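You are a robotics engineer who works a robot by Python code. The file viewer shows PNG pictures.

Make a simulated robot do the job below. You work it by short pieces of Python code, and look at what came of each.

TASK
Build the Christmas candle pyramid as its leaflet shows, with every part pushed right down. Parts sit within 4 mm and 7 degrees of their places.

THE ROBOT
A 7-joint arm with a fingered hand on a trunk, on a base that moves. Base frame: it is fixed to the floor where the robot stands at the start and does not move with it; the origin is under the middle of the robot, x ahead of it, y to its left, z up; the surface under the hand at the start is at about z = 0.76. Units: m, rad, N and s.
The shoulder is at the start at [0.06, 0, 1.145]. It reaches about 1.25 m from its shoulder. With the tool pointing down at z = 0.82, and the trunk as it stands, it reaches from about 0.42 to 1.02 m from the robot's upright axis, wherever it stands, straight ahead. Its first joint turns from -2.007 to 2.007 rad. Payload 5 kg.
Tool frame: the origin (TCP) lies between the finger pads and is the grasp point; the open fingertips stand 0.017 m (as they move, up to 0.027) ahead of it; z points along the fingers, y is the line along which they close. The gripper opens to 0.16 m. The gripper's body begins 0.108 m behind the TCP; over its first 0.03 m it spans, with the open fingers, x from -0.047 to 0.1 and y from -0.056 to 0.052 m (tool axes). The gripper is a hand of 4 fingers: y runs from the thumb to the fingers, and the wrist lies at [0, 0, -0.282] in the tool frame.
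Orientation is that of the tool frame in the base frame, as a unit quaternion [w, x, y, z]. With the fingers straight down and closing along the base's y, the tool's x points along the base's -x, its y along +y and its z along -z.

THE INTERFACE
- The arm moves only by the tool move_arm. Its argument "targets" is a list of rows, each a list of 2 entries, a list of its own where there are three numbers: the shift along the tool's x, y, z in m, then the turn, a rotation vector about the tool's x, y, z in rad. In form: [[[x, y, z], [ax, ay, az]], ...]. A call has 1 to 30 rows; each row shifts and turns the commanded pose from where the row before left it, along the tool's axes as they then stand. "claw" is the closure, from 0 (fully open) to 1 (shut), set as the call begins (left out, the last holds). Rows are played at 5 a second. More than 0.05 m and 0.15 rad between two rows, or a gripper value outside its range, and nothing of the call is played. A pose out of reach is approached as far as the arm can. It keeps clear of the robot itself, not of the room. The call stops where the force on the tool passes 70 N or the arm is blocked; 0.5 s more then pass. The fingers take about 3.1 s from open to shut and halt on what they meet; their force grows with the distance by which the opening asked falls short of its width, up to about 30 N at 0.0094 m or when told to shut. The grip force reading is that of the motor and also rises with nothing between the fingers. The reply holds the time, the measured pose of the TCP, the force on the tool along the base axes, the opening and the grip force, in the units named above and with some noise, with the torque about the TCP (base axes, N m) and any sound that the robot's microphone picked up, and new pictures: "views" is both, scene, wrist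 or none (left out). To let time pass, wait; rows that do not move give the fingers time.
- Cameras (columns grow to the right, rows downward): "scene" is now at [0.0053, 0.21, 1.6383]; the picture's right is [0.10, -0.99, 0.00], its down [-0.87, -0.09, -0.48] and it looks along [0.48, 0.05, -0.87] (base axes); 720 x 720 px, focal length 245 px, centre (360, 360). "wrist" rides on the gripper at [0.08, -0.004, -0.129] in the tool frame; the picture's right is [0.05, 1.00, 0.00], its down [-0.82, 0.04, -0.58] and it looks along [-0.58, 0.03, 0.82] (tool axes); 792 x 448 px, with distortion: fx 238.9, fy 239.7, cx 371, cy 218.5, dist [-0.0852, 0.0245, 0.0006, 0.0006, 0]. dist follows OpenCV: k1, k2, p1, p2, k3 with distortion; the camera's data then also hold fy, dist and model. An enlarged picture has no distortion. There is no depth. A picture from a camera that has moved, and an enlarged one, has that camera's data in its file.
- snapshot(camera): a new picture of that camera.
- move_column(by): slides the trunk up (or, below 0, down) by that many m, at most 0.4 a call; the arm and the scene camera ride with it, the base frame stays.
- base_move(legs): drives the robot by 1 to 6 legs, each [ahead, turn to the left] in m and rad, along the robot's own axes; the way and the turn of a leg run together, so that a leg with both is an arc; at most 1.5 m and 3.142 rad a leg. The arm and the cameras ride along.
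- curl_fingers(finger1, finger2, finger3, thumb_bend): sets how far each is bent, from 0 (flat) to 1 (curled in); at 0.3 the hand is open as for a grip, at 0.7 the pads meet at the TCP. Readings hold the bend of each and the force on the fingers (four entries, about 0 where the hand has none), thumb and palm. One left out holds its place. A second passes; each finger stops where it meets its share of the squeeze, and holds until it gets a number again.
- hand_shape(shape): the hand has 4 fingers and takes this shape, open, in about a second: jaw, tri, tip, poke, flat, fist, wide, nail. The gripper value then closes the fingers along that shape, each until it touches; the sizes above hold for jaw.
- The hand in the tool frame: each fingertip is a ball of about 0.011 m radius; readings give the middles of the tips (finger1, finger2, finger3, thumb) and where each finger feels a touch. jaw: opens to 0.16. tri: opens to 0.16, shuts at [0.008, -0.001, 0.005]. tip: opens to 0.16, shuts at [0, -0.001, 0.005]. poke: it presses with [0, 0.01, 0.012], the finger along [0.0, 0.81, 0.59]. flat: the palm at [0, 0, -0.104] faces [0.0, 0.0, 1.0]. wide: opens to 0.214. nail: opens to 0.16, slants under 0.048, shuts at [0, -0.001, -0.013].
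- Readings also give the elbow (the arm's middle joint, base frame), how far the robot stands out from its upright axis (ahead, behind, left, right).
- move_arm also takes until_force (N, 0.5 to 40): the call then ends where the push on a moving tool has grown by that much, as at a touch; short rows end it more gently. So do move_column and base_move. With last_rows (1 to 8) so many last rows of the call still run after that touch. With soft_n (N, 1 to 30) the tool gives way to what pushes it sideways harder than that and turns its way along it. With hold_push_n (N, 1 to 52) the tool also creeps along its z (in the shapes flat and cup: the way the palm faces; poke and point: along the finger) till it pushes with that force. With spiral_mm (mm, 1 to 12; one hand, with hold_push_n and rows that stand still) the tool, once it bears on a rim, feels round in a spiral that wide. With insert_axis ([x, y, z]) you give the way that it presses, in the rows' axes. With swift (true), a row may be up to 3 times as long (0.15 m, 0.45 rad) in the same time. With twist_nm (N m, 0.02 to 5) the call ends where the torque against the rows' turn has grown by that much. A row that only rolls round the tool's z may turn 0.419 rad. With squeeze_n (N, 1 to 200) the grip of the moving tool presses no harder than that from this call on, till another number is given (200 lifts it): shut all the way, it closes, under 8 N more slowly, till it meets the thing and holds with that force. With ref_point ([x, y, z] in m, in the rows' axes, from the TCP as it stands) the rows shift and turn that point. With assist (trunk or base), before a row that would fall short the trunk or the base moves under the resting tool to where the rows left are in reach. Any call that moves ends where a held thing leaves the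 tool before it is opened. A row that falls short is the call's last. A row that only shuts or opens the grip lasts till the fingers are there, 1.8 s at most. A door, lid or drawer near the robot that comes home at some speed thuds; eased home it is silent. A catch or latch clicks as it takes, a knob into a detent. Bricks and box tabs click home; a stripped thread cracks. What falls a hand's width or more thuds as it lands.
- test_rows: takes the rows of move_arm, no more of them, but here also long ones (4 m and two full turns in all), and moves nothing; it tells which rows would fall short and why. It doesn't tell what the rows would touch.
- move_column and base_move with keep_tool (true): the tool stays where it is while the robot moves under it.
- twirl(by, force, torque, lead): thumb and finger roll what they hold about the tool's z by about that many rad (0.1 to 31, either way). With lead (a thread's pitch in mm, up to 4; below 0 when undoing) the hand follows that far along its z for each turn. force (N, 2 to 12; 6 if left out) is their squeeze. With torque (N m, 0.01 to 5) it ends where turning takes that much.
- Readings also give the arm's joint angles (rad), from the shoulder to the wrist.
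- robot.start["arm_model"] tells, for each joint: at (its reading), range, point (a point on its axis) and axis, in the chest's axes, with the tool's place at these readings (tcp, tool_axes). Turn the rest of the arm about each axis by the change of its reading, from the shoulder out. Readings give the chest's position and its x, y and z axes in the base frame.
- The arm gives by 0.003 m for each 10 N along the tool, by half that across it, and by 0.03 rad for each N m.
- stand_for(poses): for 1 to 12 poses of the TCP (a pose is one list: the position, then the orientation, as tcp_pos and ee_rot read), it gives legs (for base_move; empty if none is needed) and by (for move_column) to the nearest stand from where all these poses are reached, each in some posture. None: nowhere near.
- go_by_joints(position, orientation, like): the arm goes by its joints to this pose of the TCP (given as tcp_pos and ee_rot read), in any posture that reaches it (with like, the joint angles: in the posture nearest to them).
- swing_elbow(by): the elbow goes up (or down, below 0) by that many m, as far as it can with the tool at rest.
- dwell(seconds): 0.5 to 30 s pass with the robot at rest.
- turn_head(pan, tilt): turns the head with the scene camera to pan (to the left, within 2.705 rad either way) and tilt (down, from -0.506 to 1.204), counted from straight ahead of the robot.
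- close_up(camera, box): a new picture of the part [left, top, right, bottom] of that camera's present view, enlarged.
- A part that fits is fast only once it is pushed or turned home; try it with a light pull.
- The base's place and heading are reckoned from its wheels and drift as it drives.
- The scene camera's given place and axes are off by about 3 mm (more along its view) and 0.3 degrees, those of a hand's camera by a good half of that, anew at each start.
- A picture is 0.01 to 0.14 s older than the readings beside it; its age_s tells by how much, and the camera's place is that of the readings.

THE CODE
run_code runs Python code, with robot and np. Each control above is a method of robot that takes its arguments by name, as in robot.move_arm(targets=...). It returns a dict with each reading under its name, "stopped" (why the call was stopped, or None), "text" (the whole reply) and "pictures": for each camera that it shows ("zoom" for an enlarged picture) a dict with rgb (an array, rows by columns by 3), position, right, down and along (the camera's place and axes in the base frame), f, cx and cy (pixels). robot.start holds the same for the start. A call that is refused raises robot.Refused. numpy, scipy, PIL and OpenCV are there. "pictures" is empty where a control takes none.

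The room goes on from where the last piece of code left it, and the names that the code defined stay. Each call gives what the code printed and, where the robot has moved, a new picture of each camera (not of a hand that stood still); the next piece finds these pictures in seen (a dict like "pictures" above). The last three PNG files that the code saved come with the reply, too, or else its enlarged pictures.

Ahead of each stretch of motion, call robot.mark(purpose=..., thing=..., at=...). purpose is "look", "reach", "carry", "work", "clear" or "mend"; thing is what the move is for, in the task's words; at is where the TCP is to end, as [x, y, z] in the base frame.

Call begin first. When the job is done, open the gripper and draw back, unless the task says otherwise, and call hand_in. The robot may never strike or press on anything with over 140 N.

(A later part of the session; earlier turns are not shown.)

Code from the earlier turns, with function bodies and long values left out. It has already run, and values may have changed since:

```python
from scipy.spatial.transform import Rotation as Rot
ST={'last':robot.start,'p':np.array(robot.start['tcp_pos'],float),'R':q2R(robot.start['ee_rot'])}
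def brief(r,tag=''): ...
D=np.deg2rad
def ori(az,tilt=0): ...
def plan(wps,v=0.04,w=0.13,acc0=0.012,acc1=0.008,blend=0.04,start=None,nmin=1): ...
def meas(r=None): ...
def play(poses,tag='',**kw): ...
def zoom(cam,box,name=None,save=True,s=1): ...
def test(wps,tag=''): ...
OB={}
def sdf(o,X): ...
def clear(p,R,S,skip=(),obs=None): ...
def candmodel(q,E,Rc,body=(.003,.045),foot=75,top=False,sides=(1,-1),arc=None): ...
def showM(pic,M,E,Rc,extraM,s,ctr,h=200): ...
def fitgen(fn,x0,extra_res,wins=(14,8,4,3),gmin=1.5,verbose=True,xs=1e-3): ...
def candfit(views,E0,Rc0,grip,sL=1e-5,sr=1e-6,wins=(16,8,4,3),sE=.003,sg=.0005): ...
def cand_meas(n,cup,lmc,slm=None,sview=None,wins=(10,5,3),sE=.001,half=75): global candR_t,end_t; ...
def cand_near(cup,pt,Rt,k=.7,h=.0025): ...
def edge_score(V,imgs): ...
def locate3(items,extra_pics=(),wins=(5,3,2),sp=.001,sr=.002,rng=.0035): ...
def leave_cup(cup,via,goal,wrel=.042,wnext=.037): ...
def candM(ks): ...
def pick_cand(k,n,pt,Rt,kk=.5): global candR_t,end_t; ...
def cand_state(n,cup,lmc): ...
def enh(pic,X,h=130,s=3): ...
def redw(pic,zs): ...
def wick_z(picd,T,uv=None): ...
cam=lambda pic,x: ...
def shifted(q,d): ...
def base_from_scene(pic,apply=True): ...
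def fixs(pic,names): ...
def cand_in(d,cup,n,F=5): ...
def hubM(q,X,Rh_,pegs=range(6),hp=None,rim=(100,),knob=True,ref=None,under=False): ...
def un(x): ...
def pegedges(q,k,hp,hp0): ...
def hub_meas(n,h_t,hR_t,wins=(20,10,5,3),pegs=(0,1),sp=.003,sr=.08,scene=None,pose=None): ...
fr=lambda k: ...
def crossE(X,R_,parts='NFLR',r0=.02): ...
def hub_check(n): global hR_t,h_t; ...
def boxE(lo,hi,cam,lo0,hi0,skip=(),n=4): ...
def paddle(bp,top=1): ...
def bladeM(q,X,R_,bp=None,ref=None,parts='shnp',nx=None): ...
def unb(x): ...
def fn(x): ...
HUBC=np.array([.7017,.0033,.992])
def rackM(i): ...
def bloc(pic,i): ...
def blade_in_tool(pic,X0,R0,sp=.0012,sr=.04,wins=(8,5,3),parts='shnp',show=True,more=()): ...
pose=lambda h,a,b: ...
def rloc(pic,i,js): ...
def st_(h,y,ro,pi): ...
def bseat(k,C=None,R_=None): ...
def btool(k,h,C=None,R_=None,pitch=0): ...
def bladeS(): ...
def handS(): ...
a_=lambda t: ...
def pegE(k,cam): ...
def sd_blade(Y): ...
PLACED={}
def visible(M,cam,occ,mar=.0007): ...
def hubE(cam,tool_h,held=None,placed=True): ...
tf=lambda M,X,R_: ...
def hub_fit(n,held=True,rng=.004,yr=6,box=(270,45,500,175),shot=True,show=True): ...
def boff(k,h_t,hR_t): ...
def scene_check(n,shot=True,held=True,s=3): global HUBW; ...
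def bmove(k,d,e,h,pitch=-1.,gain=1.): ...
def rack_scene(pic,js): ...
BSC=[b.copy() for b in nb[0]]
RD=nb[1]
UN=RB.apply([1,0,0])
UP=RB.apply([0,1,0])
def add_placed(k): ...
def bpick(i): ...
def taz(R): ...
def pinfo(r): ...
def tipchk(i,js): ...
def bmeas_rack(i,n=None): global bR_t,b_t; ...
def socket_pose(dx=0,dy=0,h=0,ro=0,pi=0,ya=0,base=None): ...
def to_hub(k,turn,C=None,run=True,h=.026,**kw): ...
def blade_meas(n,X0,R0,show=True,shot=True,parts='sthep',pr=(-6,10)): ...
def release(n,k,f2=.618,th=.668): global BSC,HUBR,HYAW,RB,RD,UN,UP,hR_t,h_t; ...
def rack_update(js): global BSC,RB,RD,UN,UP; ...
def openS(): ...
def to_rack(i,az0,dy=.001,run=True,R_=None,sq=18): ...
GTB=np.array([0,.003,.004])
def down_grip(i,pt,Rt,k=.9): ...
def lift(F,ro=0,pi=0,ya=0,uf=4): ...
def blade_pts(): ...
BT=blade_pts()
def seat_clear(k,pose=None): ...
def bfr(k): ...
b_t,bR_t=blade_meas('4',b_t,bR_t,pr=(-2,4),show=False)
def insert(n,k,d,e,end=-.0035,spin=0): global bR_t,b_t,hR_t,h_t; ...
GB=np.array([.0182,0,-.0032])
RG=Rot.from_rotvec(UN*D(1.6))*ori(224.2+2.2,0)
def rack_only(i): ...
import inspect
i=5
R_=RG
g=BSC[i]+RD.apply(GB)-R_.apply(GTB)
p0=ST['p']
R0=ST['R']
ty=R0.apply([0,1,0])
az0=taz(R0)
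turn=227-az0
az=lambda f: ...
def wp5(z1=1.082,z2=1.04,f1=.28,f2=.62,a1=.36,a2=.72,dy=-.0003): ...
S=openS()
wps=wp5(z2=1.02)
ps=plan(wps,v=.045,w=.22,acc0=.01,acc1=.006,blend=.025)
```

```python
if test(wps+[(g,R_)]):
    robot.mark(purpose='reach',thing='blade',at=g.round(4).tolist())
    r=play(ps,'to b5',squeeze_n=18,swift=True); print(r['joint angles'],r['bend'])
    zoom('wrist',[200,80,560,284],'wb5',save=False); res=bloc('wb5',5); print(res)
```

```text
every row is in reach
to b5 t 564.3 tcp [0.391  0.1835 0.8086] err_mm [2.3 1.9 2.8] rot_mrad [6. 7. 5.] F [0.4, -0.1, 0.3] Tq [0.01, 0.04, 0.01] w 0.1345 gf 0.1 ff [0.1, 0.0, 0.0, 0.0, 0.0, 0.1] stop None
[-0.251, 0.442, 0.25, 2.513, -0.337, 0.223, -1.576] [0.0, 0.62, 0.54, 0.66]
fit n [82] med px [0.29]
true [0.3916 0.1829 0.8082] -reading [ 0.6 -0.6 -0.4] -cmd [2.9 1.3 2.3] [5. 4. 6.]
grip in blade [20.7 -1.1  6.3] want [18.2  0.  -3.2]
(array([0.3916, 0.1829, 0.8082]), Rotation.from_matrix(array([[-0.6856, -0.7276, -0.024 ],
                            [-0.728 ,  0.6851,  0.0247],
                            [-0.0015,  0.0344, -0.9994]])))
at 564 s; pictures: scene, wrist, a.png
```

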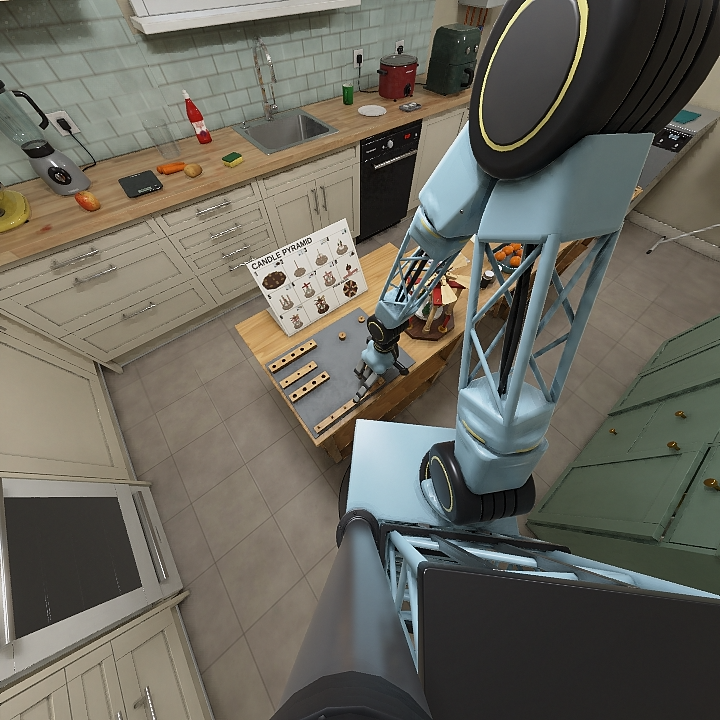

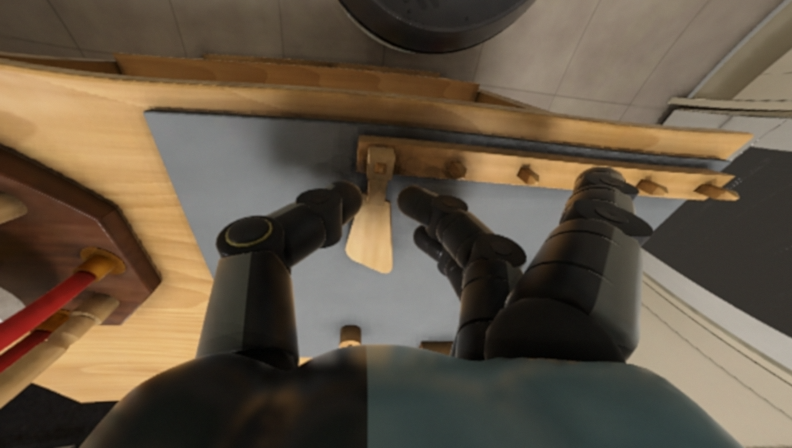

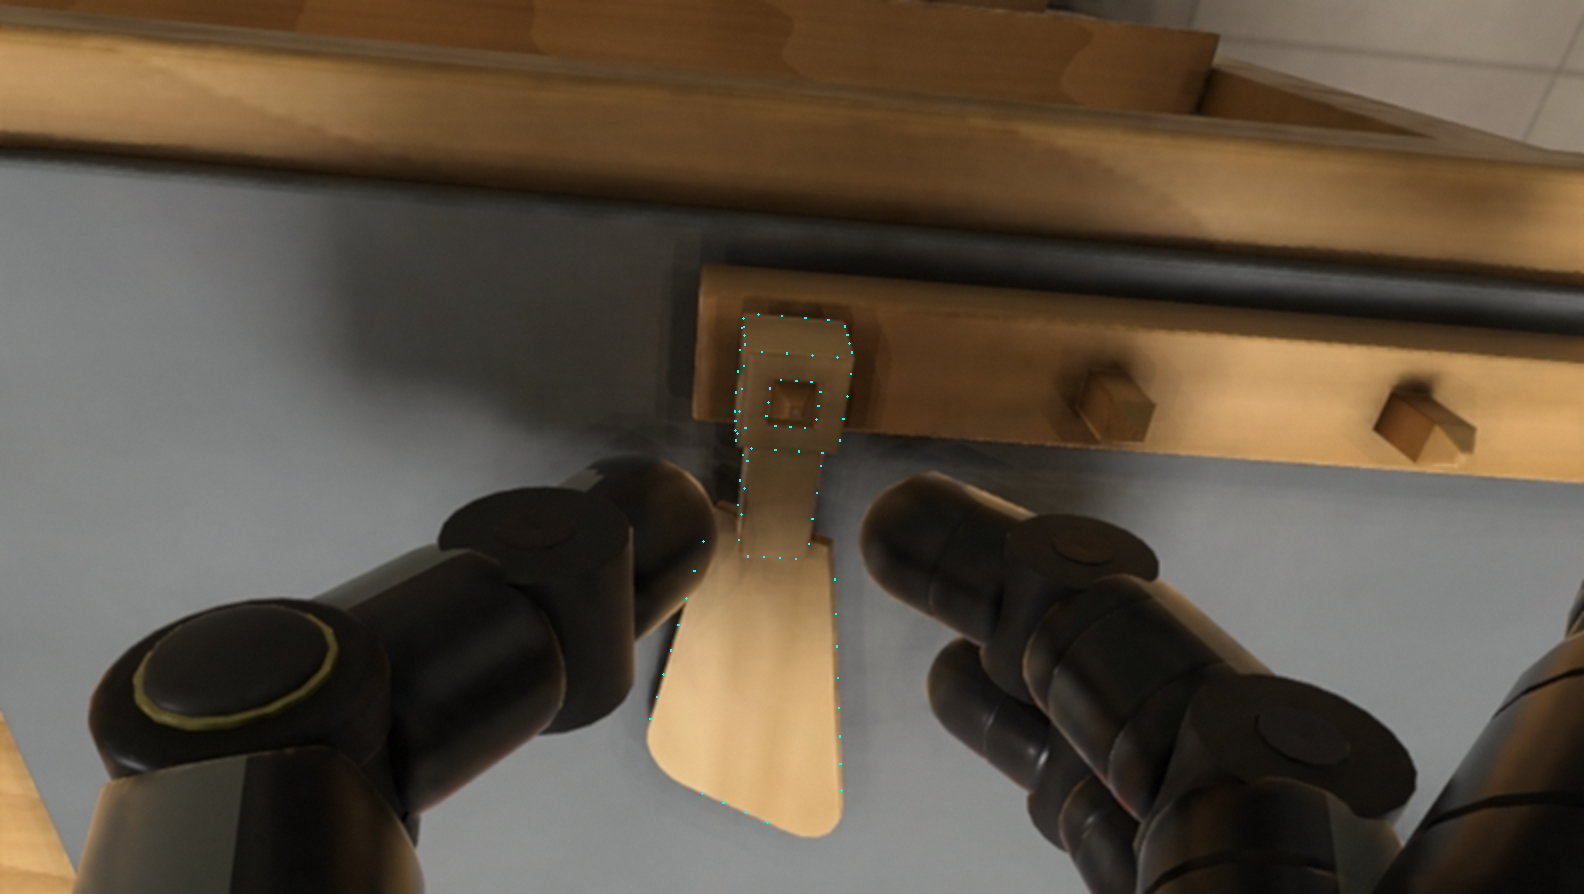

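```python
pt,Rt=res; pt,Rt=down_grip(5,pt,Rt)
```

```text
down b5 t 565.6 tcp [0.3875 0.1817 0.7991] err_mm [-1.2  0.1  0.3] rot_mrad [6. 7. 5.] F [0.0, 0.4, 0.4] Tq [0.02, 0.0, 0.0] w 0.1345 gf 0.1 ff [0.1, 0.1, 0.0, 0.0, 0.0, 0.0] stop None
[0.0, 0.62, 0.54, 0.66] [[0.9, 27.1, 6.1], [0.3, -18.8, 3.7]] None F blade [0.3 0.3 0.4] []
fit n [48] med px [0.17]
true [0.3886 0.1819 0.7985] -reading [ 1.1  0.2 -0.6] -cmd [-0.1  0.3 -0.3] [5. 5. 4.]
grip in rack [18.3  0.3 -3.5] want [18.2  0.  -3.2]
finger [16.5 24.5 -4.7] bar clearance -0.4
thumb [ 18.9 -21.4  -4. ] bar clearance -0.1
at 566 s; pictures: scene, wrist, 1164_zoom.png
```

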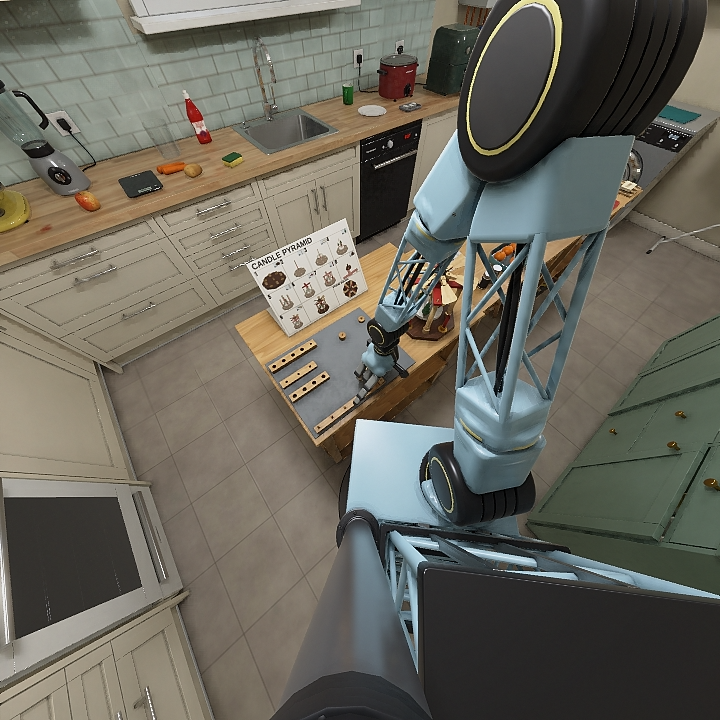

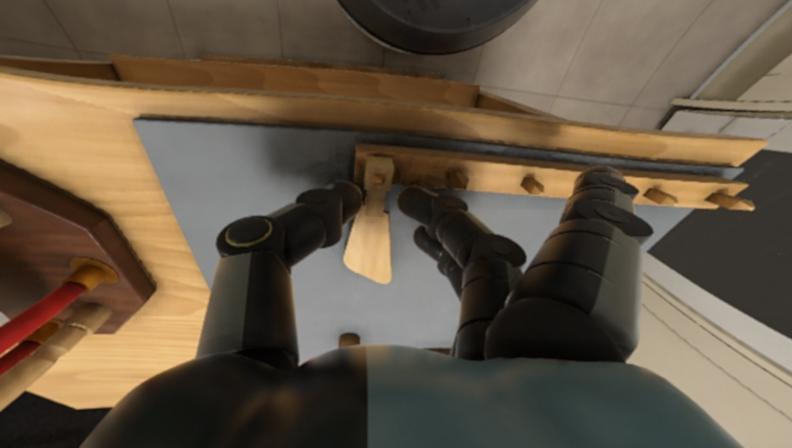

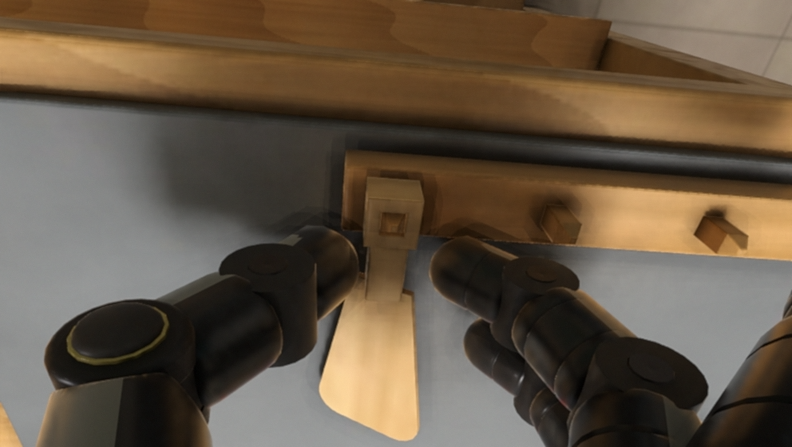

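```python
r=play([(ST['p']+[0,0,.0005]+UP*0,ST['R'])],'ease')
r=robot.curl_fingers(finger2=.77,thumb_bend=.694); brief(r,'pinch'); pinfo(r); bmeas_rack(5)
```

```text
ease t 565.9 tcp [0.3876 0.1818 0.7989] err_mm [-1.1  0.2 -0.4] rot_mrad [6. 7. 5.] F [0.2, 0.1, -0.1] Tq [0.02, 0.02, 0.02] w 0.1345 gf 0.1 ff [0.1, 0.0, 0.0, 0.0, 0.0, 0.0] stop None
pinch t 567.2 tcp [0.3875 0.1816 0.7992] err_mm [-1.2 -0.  -0.1] rot_mrad [1. 7. 5.] F [0.6, -0.3, 0.2] Tq [-0.05, -0.02, 0.02] w 0.1304 gf 7.0 ff [0.1, 7.2, 0.0, 0.1, 7.3, 0.0] stop None
[0.0, 0.68, 0.54, 0.7] [[0.2, 15.9, 2.5], [-0.4, -14.7, 4.8]]  [-, [-0.0002, 0.0088, 0.0032], -, [-0.0006, -0.0061, 0.0072]] F blade [-0.5  0.6  0.5] []
fit n [86, 71] med px [0.14, 0.23]
blade in tool [17.8  3.1 -0.2] roll,pitch,yaw [ 1.2  2.9 -2.3]
 finger in blade [17.2 13.5 -2.1] thumb [ 19.2 -17.1  -3.7] touch [None, array([17.9,  6.4, -2.6]), None, array([19.2, -8.6, -6.3])]
blade world roll,pitch,yaw [ 3.1  3.1 -0.1]
at 567 s; pictures: scene, wrist, a.png
```

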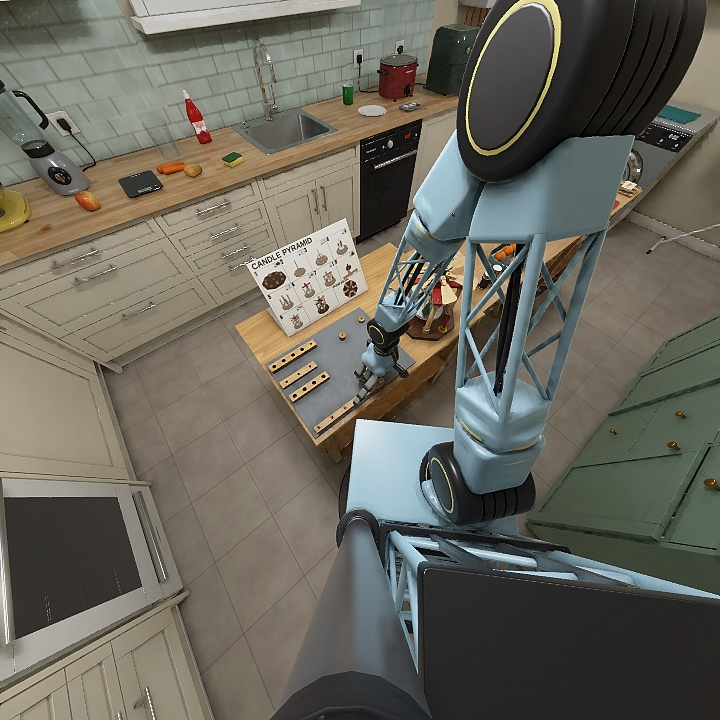

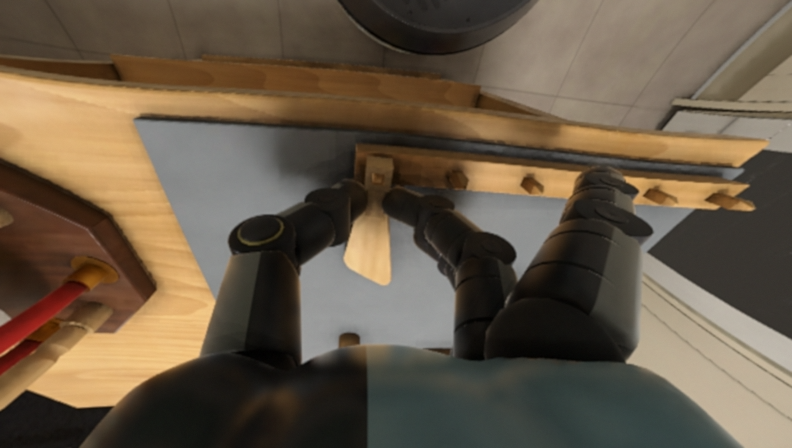

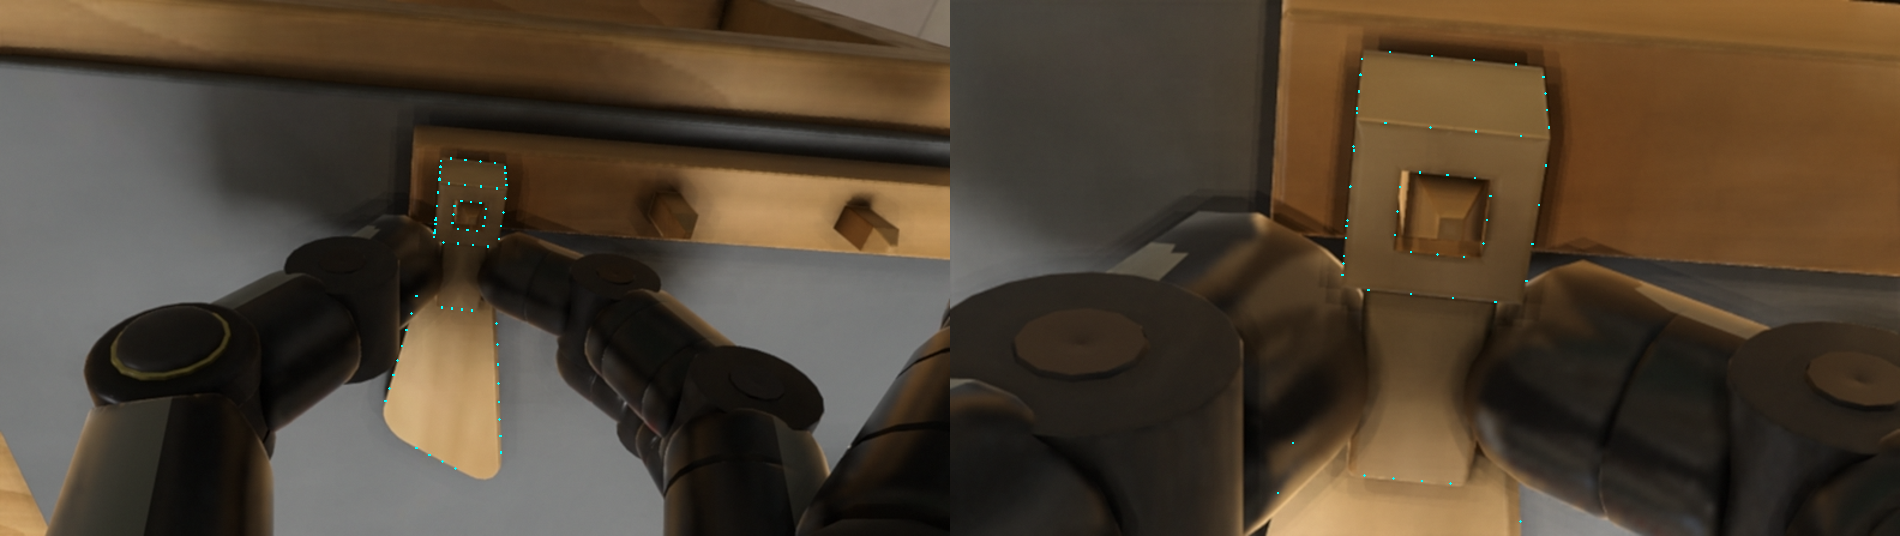

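```python
K=0
pK,RK=btool(K,-.002,pitch=-1)
robot.mark(purpose='carry',thing='blade',at=pK.round(4).tolist())
r=lift(np.array([0,.5,0]),ro=-2.6,pi=-.5,uf=4.5); print(r['stopped'])
b_t,bR_t=blade_meas('5',b_t,bR_t,pr=(-4,6))
```

```text
lift t 569.2 tcp [0.3887 0.1806 0.8258] err_mm [ 0.5 -1.4  1.2] rot_mrad [-3. -1.  5.] F [0.1, 0.2, 0.4] Tq [0.0, -0.04, 0.03] w 0.1304 gf 6.7 ff [0.0, 7.1, 0.0, 0.1, 6.9, 0.1] stop None
[0.0, 0.69, 0.54, 0.69] [[0.2, 15.9, 2.5], [-0.4, -15.3, 4.2]]  [-, [-0.0012, 0.0084, 0.0032], -, [-0.0015, -0.0058, 0.0056]] F blade [0.2 0.1 0.4] []
None
fit n [79, 63] med px [0.33, 0.07]
blade in tool [17.6  2.9 -0.6] roll,pitch,yaw [ 2.4  2.3 -2.3]
 finger in blade [17.  13.6 -2.9] thumb [ 18.9 -17.5  -3.3] touch [None, array([18.7,  6.2, -3.2]), None, array([19.7, -8.1, -5. ])]
at 569 s; pictures: scene, wrist, a.png
```

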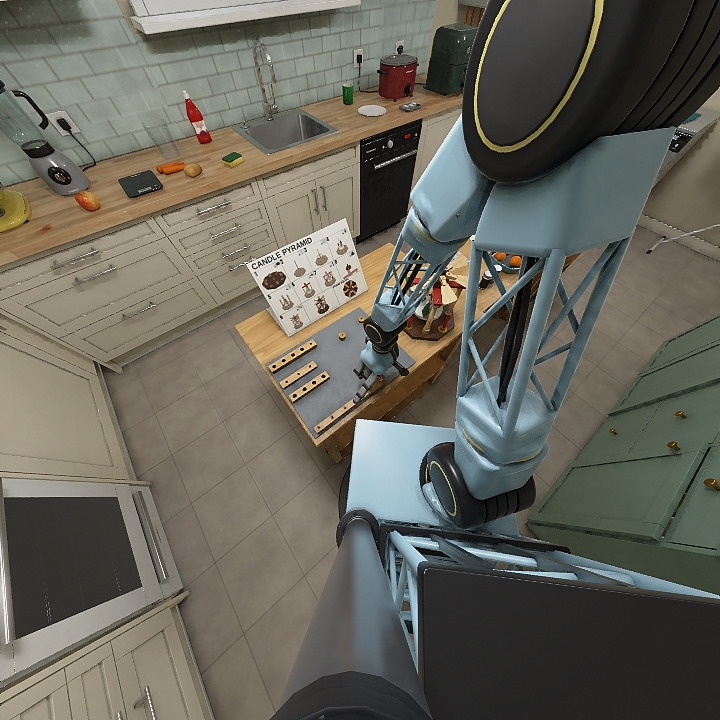

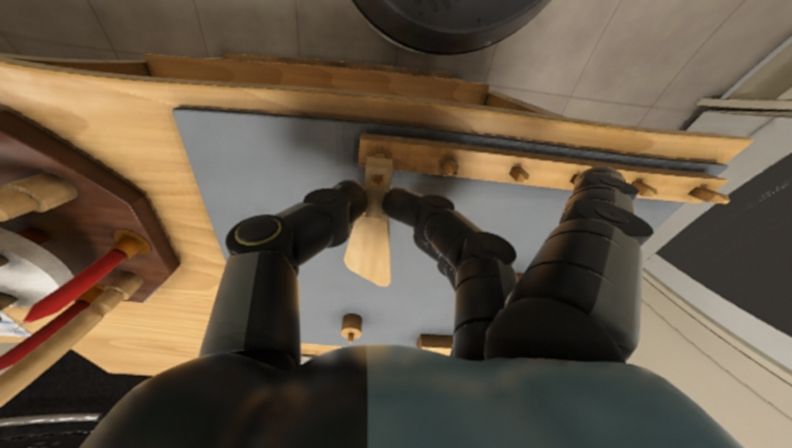

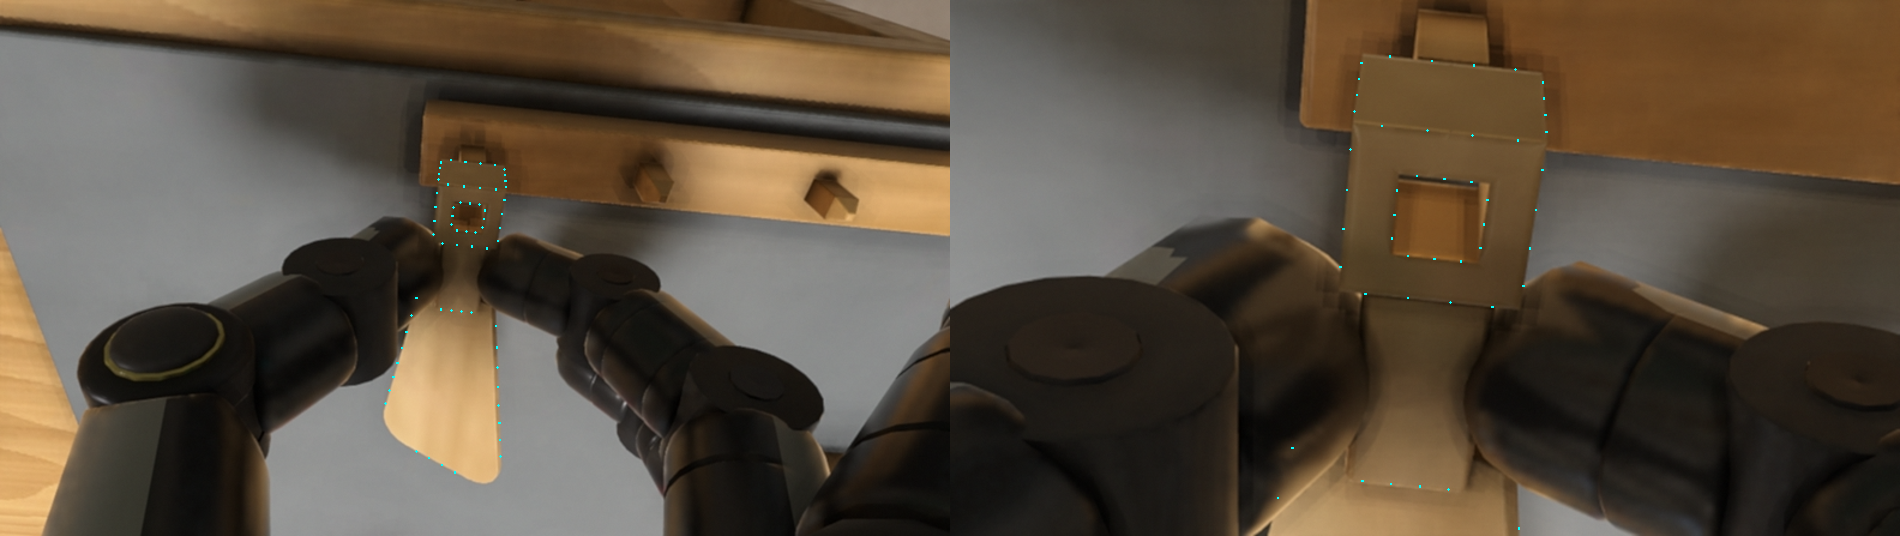

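```python
OB.pop('blade5',None)
import dis
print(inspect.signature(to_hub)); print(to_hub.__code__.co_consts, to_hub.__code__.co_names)
pK,RK=btool(K,.0222,pitch=-1); print(pK,taz(RK),taz(ST['R']))
turn=(taz(RK)-taz(ST['R'])+180)%360-180; print(turn)
out=to_hub(K,turn,HUBC,run=False); seat_clear(K)
```

```text
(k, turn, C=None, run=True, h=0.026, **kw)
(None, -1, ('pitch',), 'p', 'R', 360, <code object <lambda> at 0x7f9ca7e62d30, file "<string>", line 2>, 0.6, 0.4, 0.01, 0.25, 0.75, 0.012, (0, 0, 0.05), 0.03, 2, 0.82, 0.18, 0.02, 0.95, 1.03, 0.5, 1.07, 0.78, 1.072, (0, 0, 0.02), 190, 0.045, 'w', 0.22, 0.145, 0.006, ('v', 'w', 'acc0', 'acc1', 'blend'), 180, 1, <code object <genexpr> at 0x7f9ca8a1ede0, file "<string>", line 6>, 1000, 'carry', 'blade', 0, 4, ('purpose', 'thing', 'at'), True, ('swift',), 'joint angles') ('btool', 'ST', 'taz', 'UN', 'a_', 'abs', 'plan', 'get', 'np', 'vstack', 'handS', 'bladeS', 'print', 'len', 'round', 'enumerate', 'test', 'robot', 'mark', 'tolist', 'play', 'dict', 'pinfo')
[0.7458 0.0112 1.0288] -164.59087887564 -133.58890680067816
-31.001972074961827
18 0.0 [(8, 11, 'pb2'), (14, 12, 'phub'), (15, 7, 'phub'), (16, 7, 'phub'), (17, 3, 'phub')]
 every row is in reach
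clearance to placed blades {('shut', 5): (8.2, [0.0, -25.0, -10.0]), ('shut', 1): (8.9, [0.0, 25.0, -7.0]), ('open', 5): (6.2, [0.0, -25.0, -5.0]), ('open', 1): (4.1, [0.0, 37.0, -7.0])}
at 569 s; pictures: scene, wrist
```

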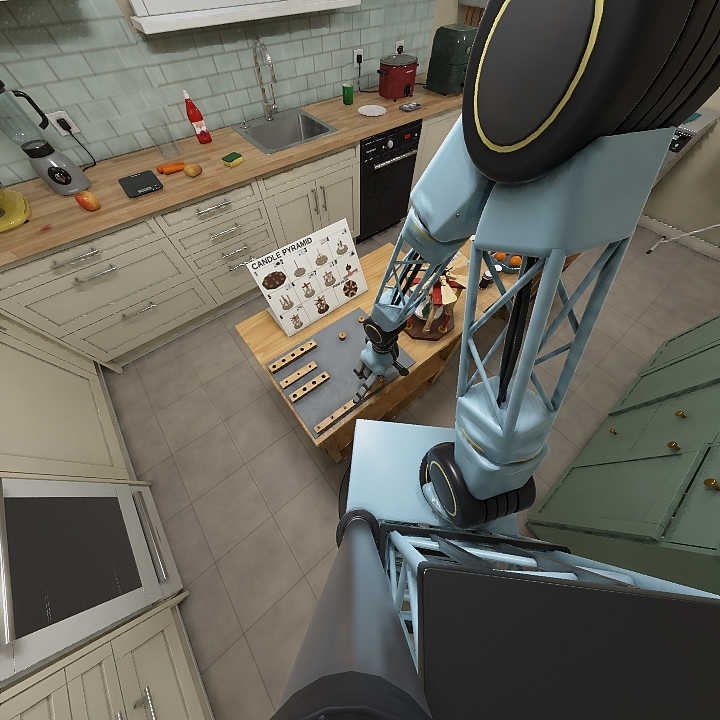

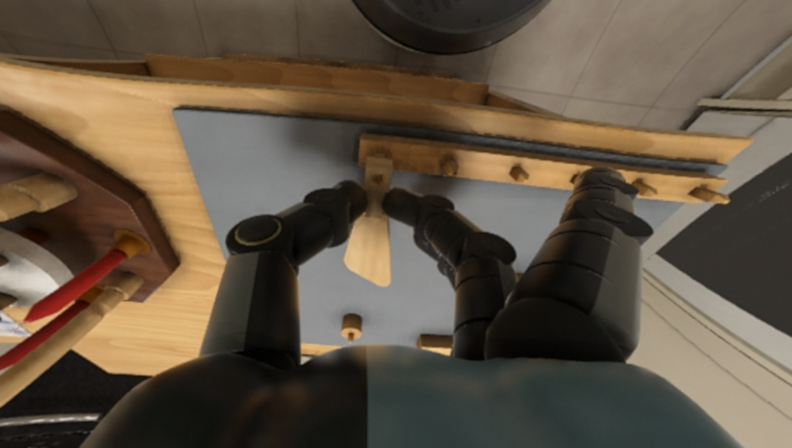

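```python
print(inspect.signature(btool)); 
pE,RE=btool(K,.027,pitch=-1); p0=ST['p']; R0=ST['R']; print(p0,pE)
Ssh=np.vstack([handS(),bladeS()])
from scipy.spatial.transform import Slerp
sl=Slerp([0,1],Rot.concatenate([R0,RE]))
def f_(f,z): return [*(p0[:2]*(1-f)+pE[:2]*f),z]
for z1,f1,z2,f2 in ((.95,.12,1.05,.36),(.96,.1,1.06,.36),(.95,.13,1.06,.4)):
    wps=[(p0+[0,0,.03],R0),(f_(f1,z1),sl(.25)),(f_(f2,z2),sl(.55)),(f_(.62,1.078),sl(.8)),(f_(.93,1.072),RE),(pE+[0,0,.02],RE),(pE,RE)]
    ps=plan(wps,v=.045,w=.145,acc0=.01,acc1=.006,blend=.03)
    print(len(ps),[(k,round(d*1000),n) for k,(d,n) in enumerate(clear(p,R,Ssh) for p,R in ps) if d<.03])
```

```text
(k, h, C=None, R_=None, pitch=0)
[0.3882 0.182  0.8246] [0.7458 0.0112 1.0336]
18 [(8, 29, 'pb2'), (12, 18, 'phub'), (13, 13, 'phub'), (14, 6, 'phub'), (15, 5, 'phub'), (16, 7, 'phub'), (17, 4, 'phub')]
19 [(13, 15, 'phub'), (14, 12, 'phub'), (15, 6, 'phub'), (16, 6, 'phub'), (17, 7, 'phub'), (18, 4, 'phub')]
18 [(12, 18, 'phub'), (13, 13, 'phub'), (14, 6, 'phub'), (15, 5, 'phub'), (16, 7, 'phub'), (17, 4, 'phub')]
at 569 s; pictures: none, as the robot has not moved
```

```python
print(OB['phub'])
def near(p,R,S,key):
    X=p+R.apply(S[:,:3]); b=(1,)
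    for j,o in enumerate(OB[key]):
        d=sdf(o,X)-S[:,3]; i=d.argmin()
        if d[i]<b[0]: b=(d[i],j,np.round(S[i]*1000).tolist())
    return round(b[0]*1000),b[1],b[2]
for k,(p,R) in enumerate(ps):
    if k>9: print(k,np.round(p,3),near(p,R,Ssh,'phub'))
```

```text
[('c', array([0.7017, 0.0033]), 0.036, 0.986, 0.992), ('c', array([0.7017, 0.0033]), 0.0092, 0.992, 1.039), ('c', array([0.7279, 0.01  ]), 0.005, 0.992, 1.0112), ('c', array([0.709 , 0.0293]), 0.005, 0.992, 1.0112), ('c', array([0.6828, 0.0226]), 0.005, 0.992, 1.0112), ('c', array([ 0.6755, -0.0034]), 0.005, 0.992, 1.0112), ('c', array([ 0.6944, -0.0227]), 0.005, 0.992, 1.0112), ('c', array([ 0.7206, -0.016 ]), 0.005, 0.992, 1.0112)]
10 [0.628 0.068 1.077] (59, 3, [-79.0, -22.0, 22.0, 4.0])
11 [0.664 0.05  1.075] (38, 1, [-31.0, -12.0, 16.0, 4.0])
12 [0.694 0.036 1.073] (18, 1, [7.0, -13.0, 18.0, 2.0])
13 [0.719 0.024 1.07 ] (13, 1, [7.0, -13.0, 18.0, 2.0])
14 [0.736 0.016 1.06 ] (6, 1, [18.0, 3.0, 6.0, 11.0])
15 [0.744 0.012 1.047] (5, 1, [18.0, 3.0, 6.0, 11.0])
16 [0.746 0.011 1.038] (7, 1, [18.0, 3.0, 6.0, 11.0])
17 [0.746 0.011 1.034] (4, 2, [18.0, 3.0, 6.0, 11.0])
at 569 s; pictures: none, as the robot has not moved
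```

```python
wps=[(p0+[0,0,.03],R0),(f_(.13,.95),sl(.25)),(f_(.4,1.06),sl(.55)),(np.array(f_(.66,1.078))+[.003,.008,0],sl(.82)),([pE[0]+.003,pE[1]+.007,1.074],RE),(pE+[.001,.001,.018],RE),(pE,RE)]
ps=plan(wps,v=.045,w=.145,acc0=.01,acc1=.006,blend=.025)
cl=[(k,round(d*1000),n) for k,(d,n) in enumerate(clear(p,R,Ssh) for p,R in ps) if d<.03]; print(len(ps),cl)
if test(wps) and min(c[1] for c in cl[:-2])>=7:
    robot.mark(purpose='carry',thing='blade',at=pK.round(4).tolist())
    r=play(ps,'to hub'); pinfo(r); print(r['joint angles'])
    b_t,bR_t=blade_meas('5',b_t,bR_t,pr=(-4,6)); h_t,hR_t=hub_fit('5',rng=.006); d,e=boff(K,h_t,hR_t)
```

```text
19 [(12, 30, 'phub'), (13, 19, 'phub'), (14, 21, 'phub'), (15, 14, 'phub'), (16, 8, 'phub'), (17, 7, 'phub'), (18, 4, 'phub')]
 every row is in reach
to hub t 573.5 tcp [0.746  0.0106 1.0337] err_mm [ 0.2 -0.6  0.1] rot_mrad [ 3.  1. -7.] F [-0.7, 0.1, 1.4] Tq [-0.02, -0.01, 0.01] w 0.1304 gf 6.5 ff [0.0, 6.9, 0.0, 0.0, 6.7, 0.0] stop None
[0.0, 0.69, 0.54, 0.69] [[0.2, 15.9, 2.5], [-0.4, -15.3, 4.2]]  [-, [-0.0011, 0.0079, 0.0029], -, [-0.0004, -0.0049, 0.0046]] F blade [-0.4  0.6  1.4] []
[0.061, 0.45, 0.113, 1.695, -0.094, 0.935, -1.742]
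fit n [80, 63] med px [0.18, 0.26]
blade in tool [17.4  2.9 -0.6] roll,pitch,yaw [ 2.6  2.4 -2. ]
 finger in blade [16.9 13.6 -3. ] thumb [ 18.7 -17.6  -3.2] touch [None, array([18.5,  5.6, -3. ]), None, array([18.3, -7.3, -4.1])]
fit n [336] med px [0.47]
hub by reading [0.703  0.0028 0.9924] tilt/yaw [-0.2 -1.3 12.7]
socket bottom from seat (radial,tang,up) [ 0.4  0.7 26.6] roll,pitch,yaw [0.8 0.4 0.2]
at 574 s; pictures: scene, wrist, a.png, c.png
```

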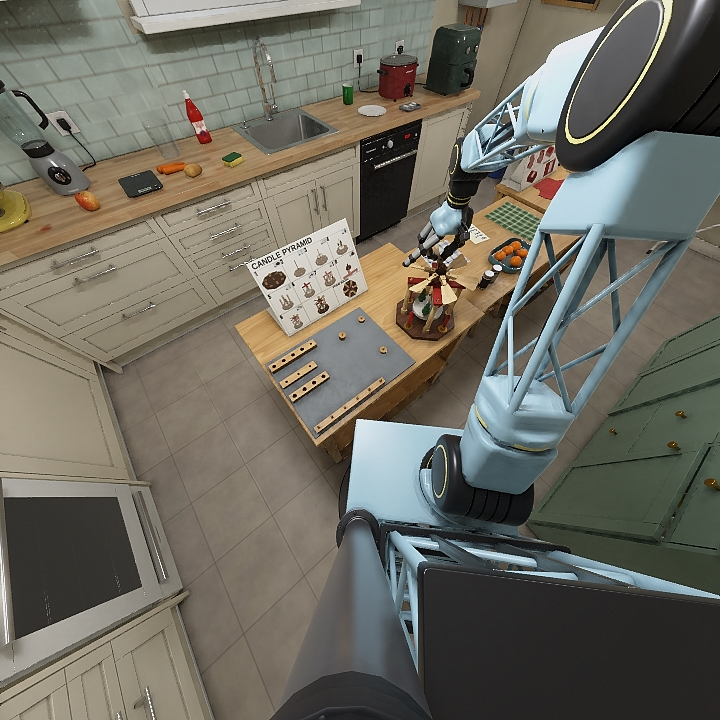

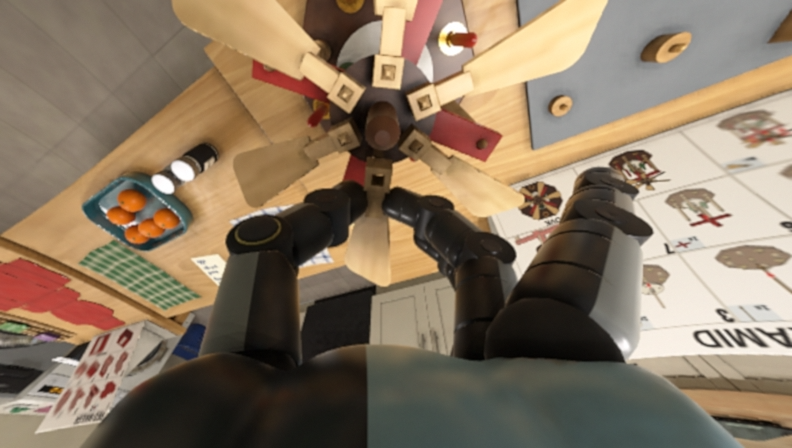

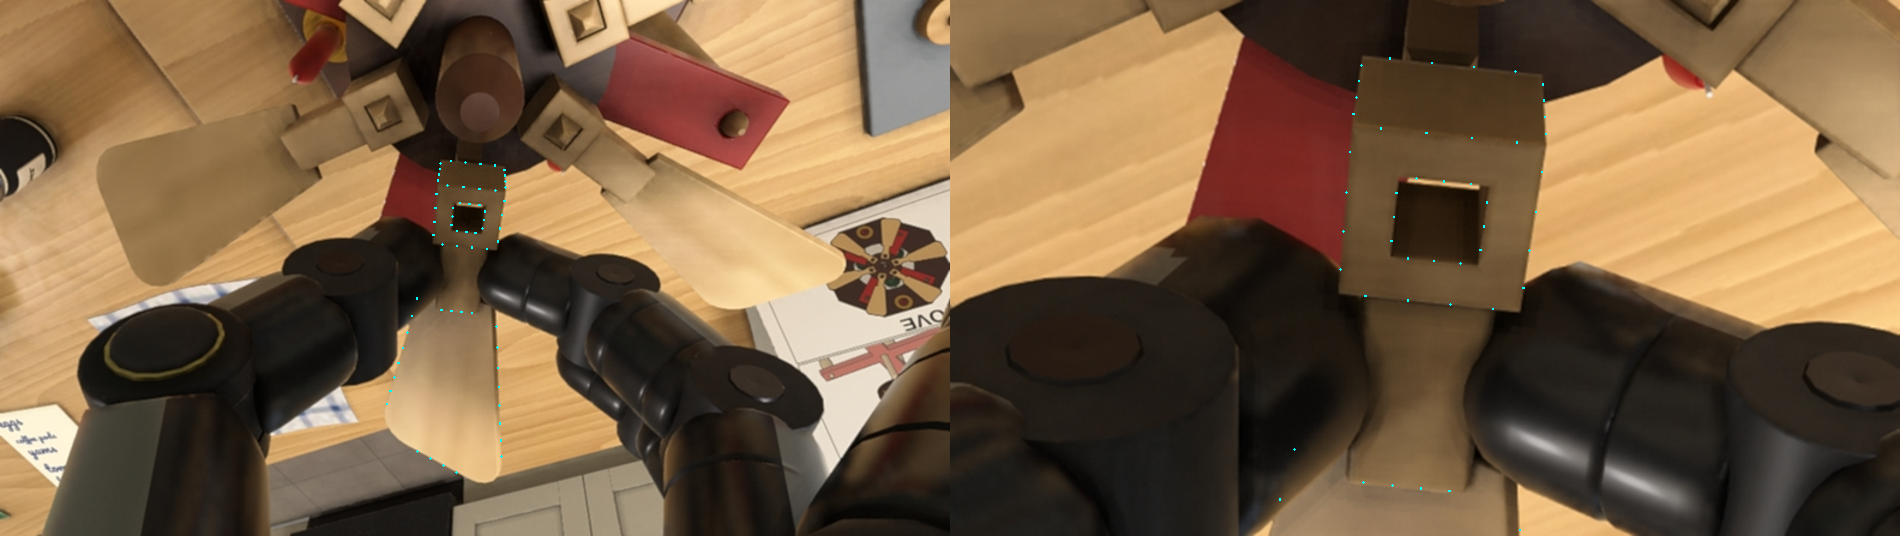

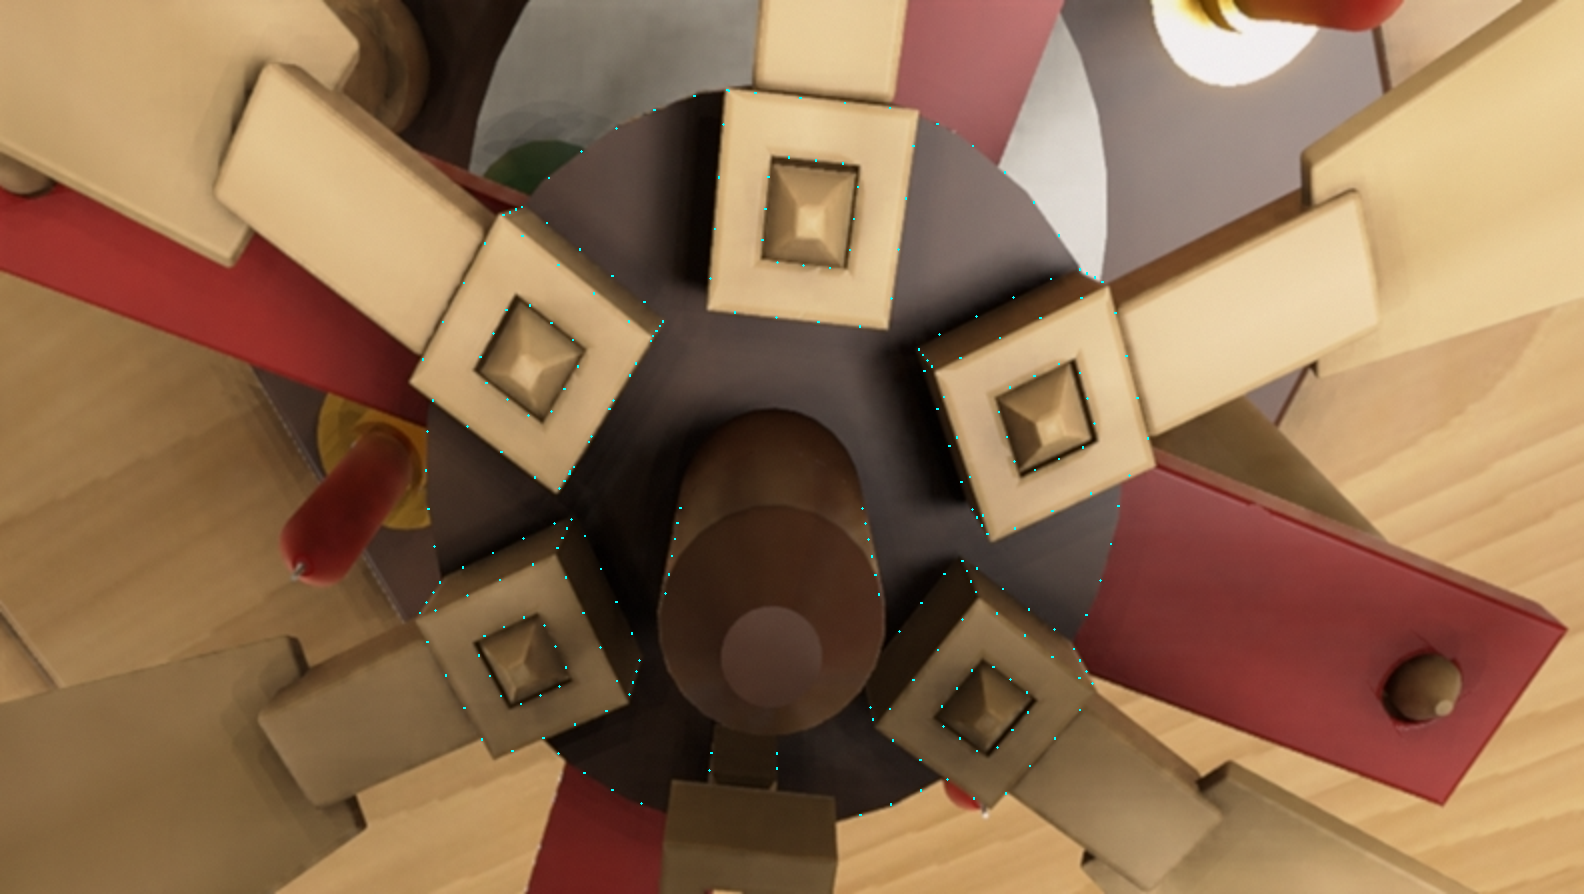

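```python
d,e=insert('5',K,d,e,spin=1)
```

```text
onto peg t 576.4 tcp [0.7449 0.0114 1.0034] err_mm [-0.9  0.2 -0.5] rot_mrad [0. 4. 2.] F [1.1, -0.1, 3.2] Tq [0.02, 0.02, 0.04] w 0.1304 gf 7.5 ff [0.1, 7.6, 0.1, 0.0, 7.5, 0.0] stop None
[]  [-, [-0.0006, 0.007, 0.0033], -, [-0.0009, -0.0046, 0.0039]]
fit n [67, 48] med px [0.4, 0.26]
blade in tool [16.8  2.5 -2.7] roll,pitch,yaw [ 3.4  7.5 -1.8]
 finger in blade [16.8 13.7 -3.8] thumb [ 18.5 -17.5  -3.5] touch [None, array([17.9,  4.8, -4. ]), None, array([18.7, -6.8, -3.8])]
fit n [305] med px [0.48]
hub by reading [0.7019 0.0028 0.9915] tilt/yaw [-0.1  1.7 13.6]
socket bottom from seat (radial,tang,up) [-0.5  0.2  0.8] roll,pitch,yaw [0.1 1.3 0.5]
fit n [290] med px [0.27]
scene shift px [2.1 1.2]
fit n [26] med px [0.3]
socket off by px [-0.4  0. ] mm/px 0.64
at 576 s; pictures: scene, wrist, a.png, c.png, d.png
```

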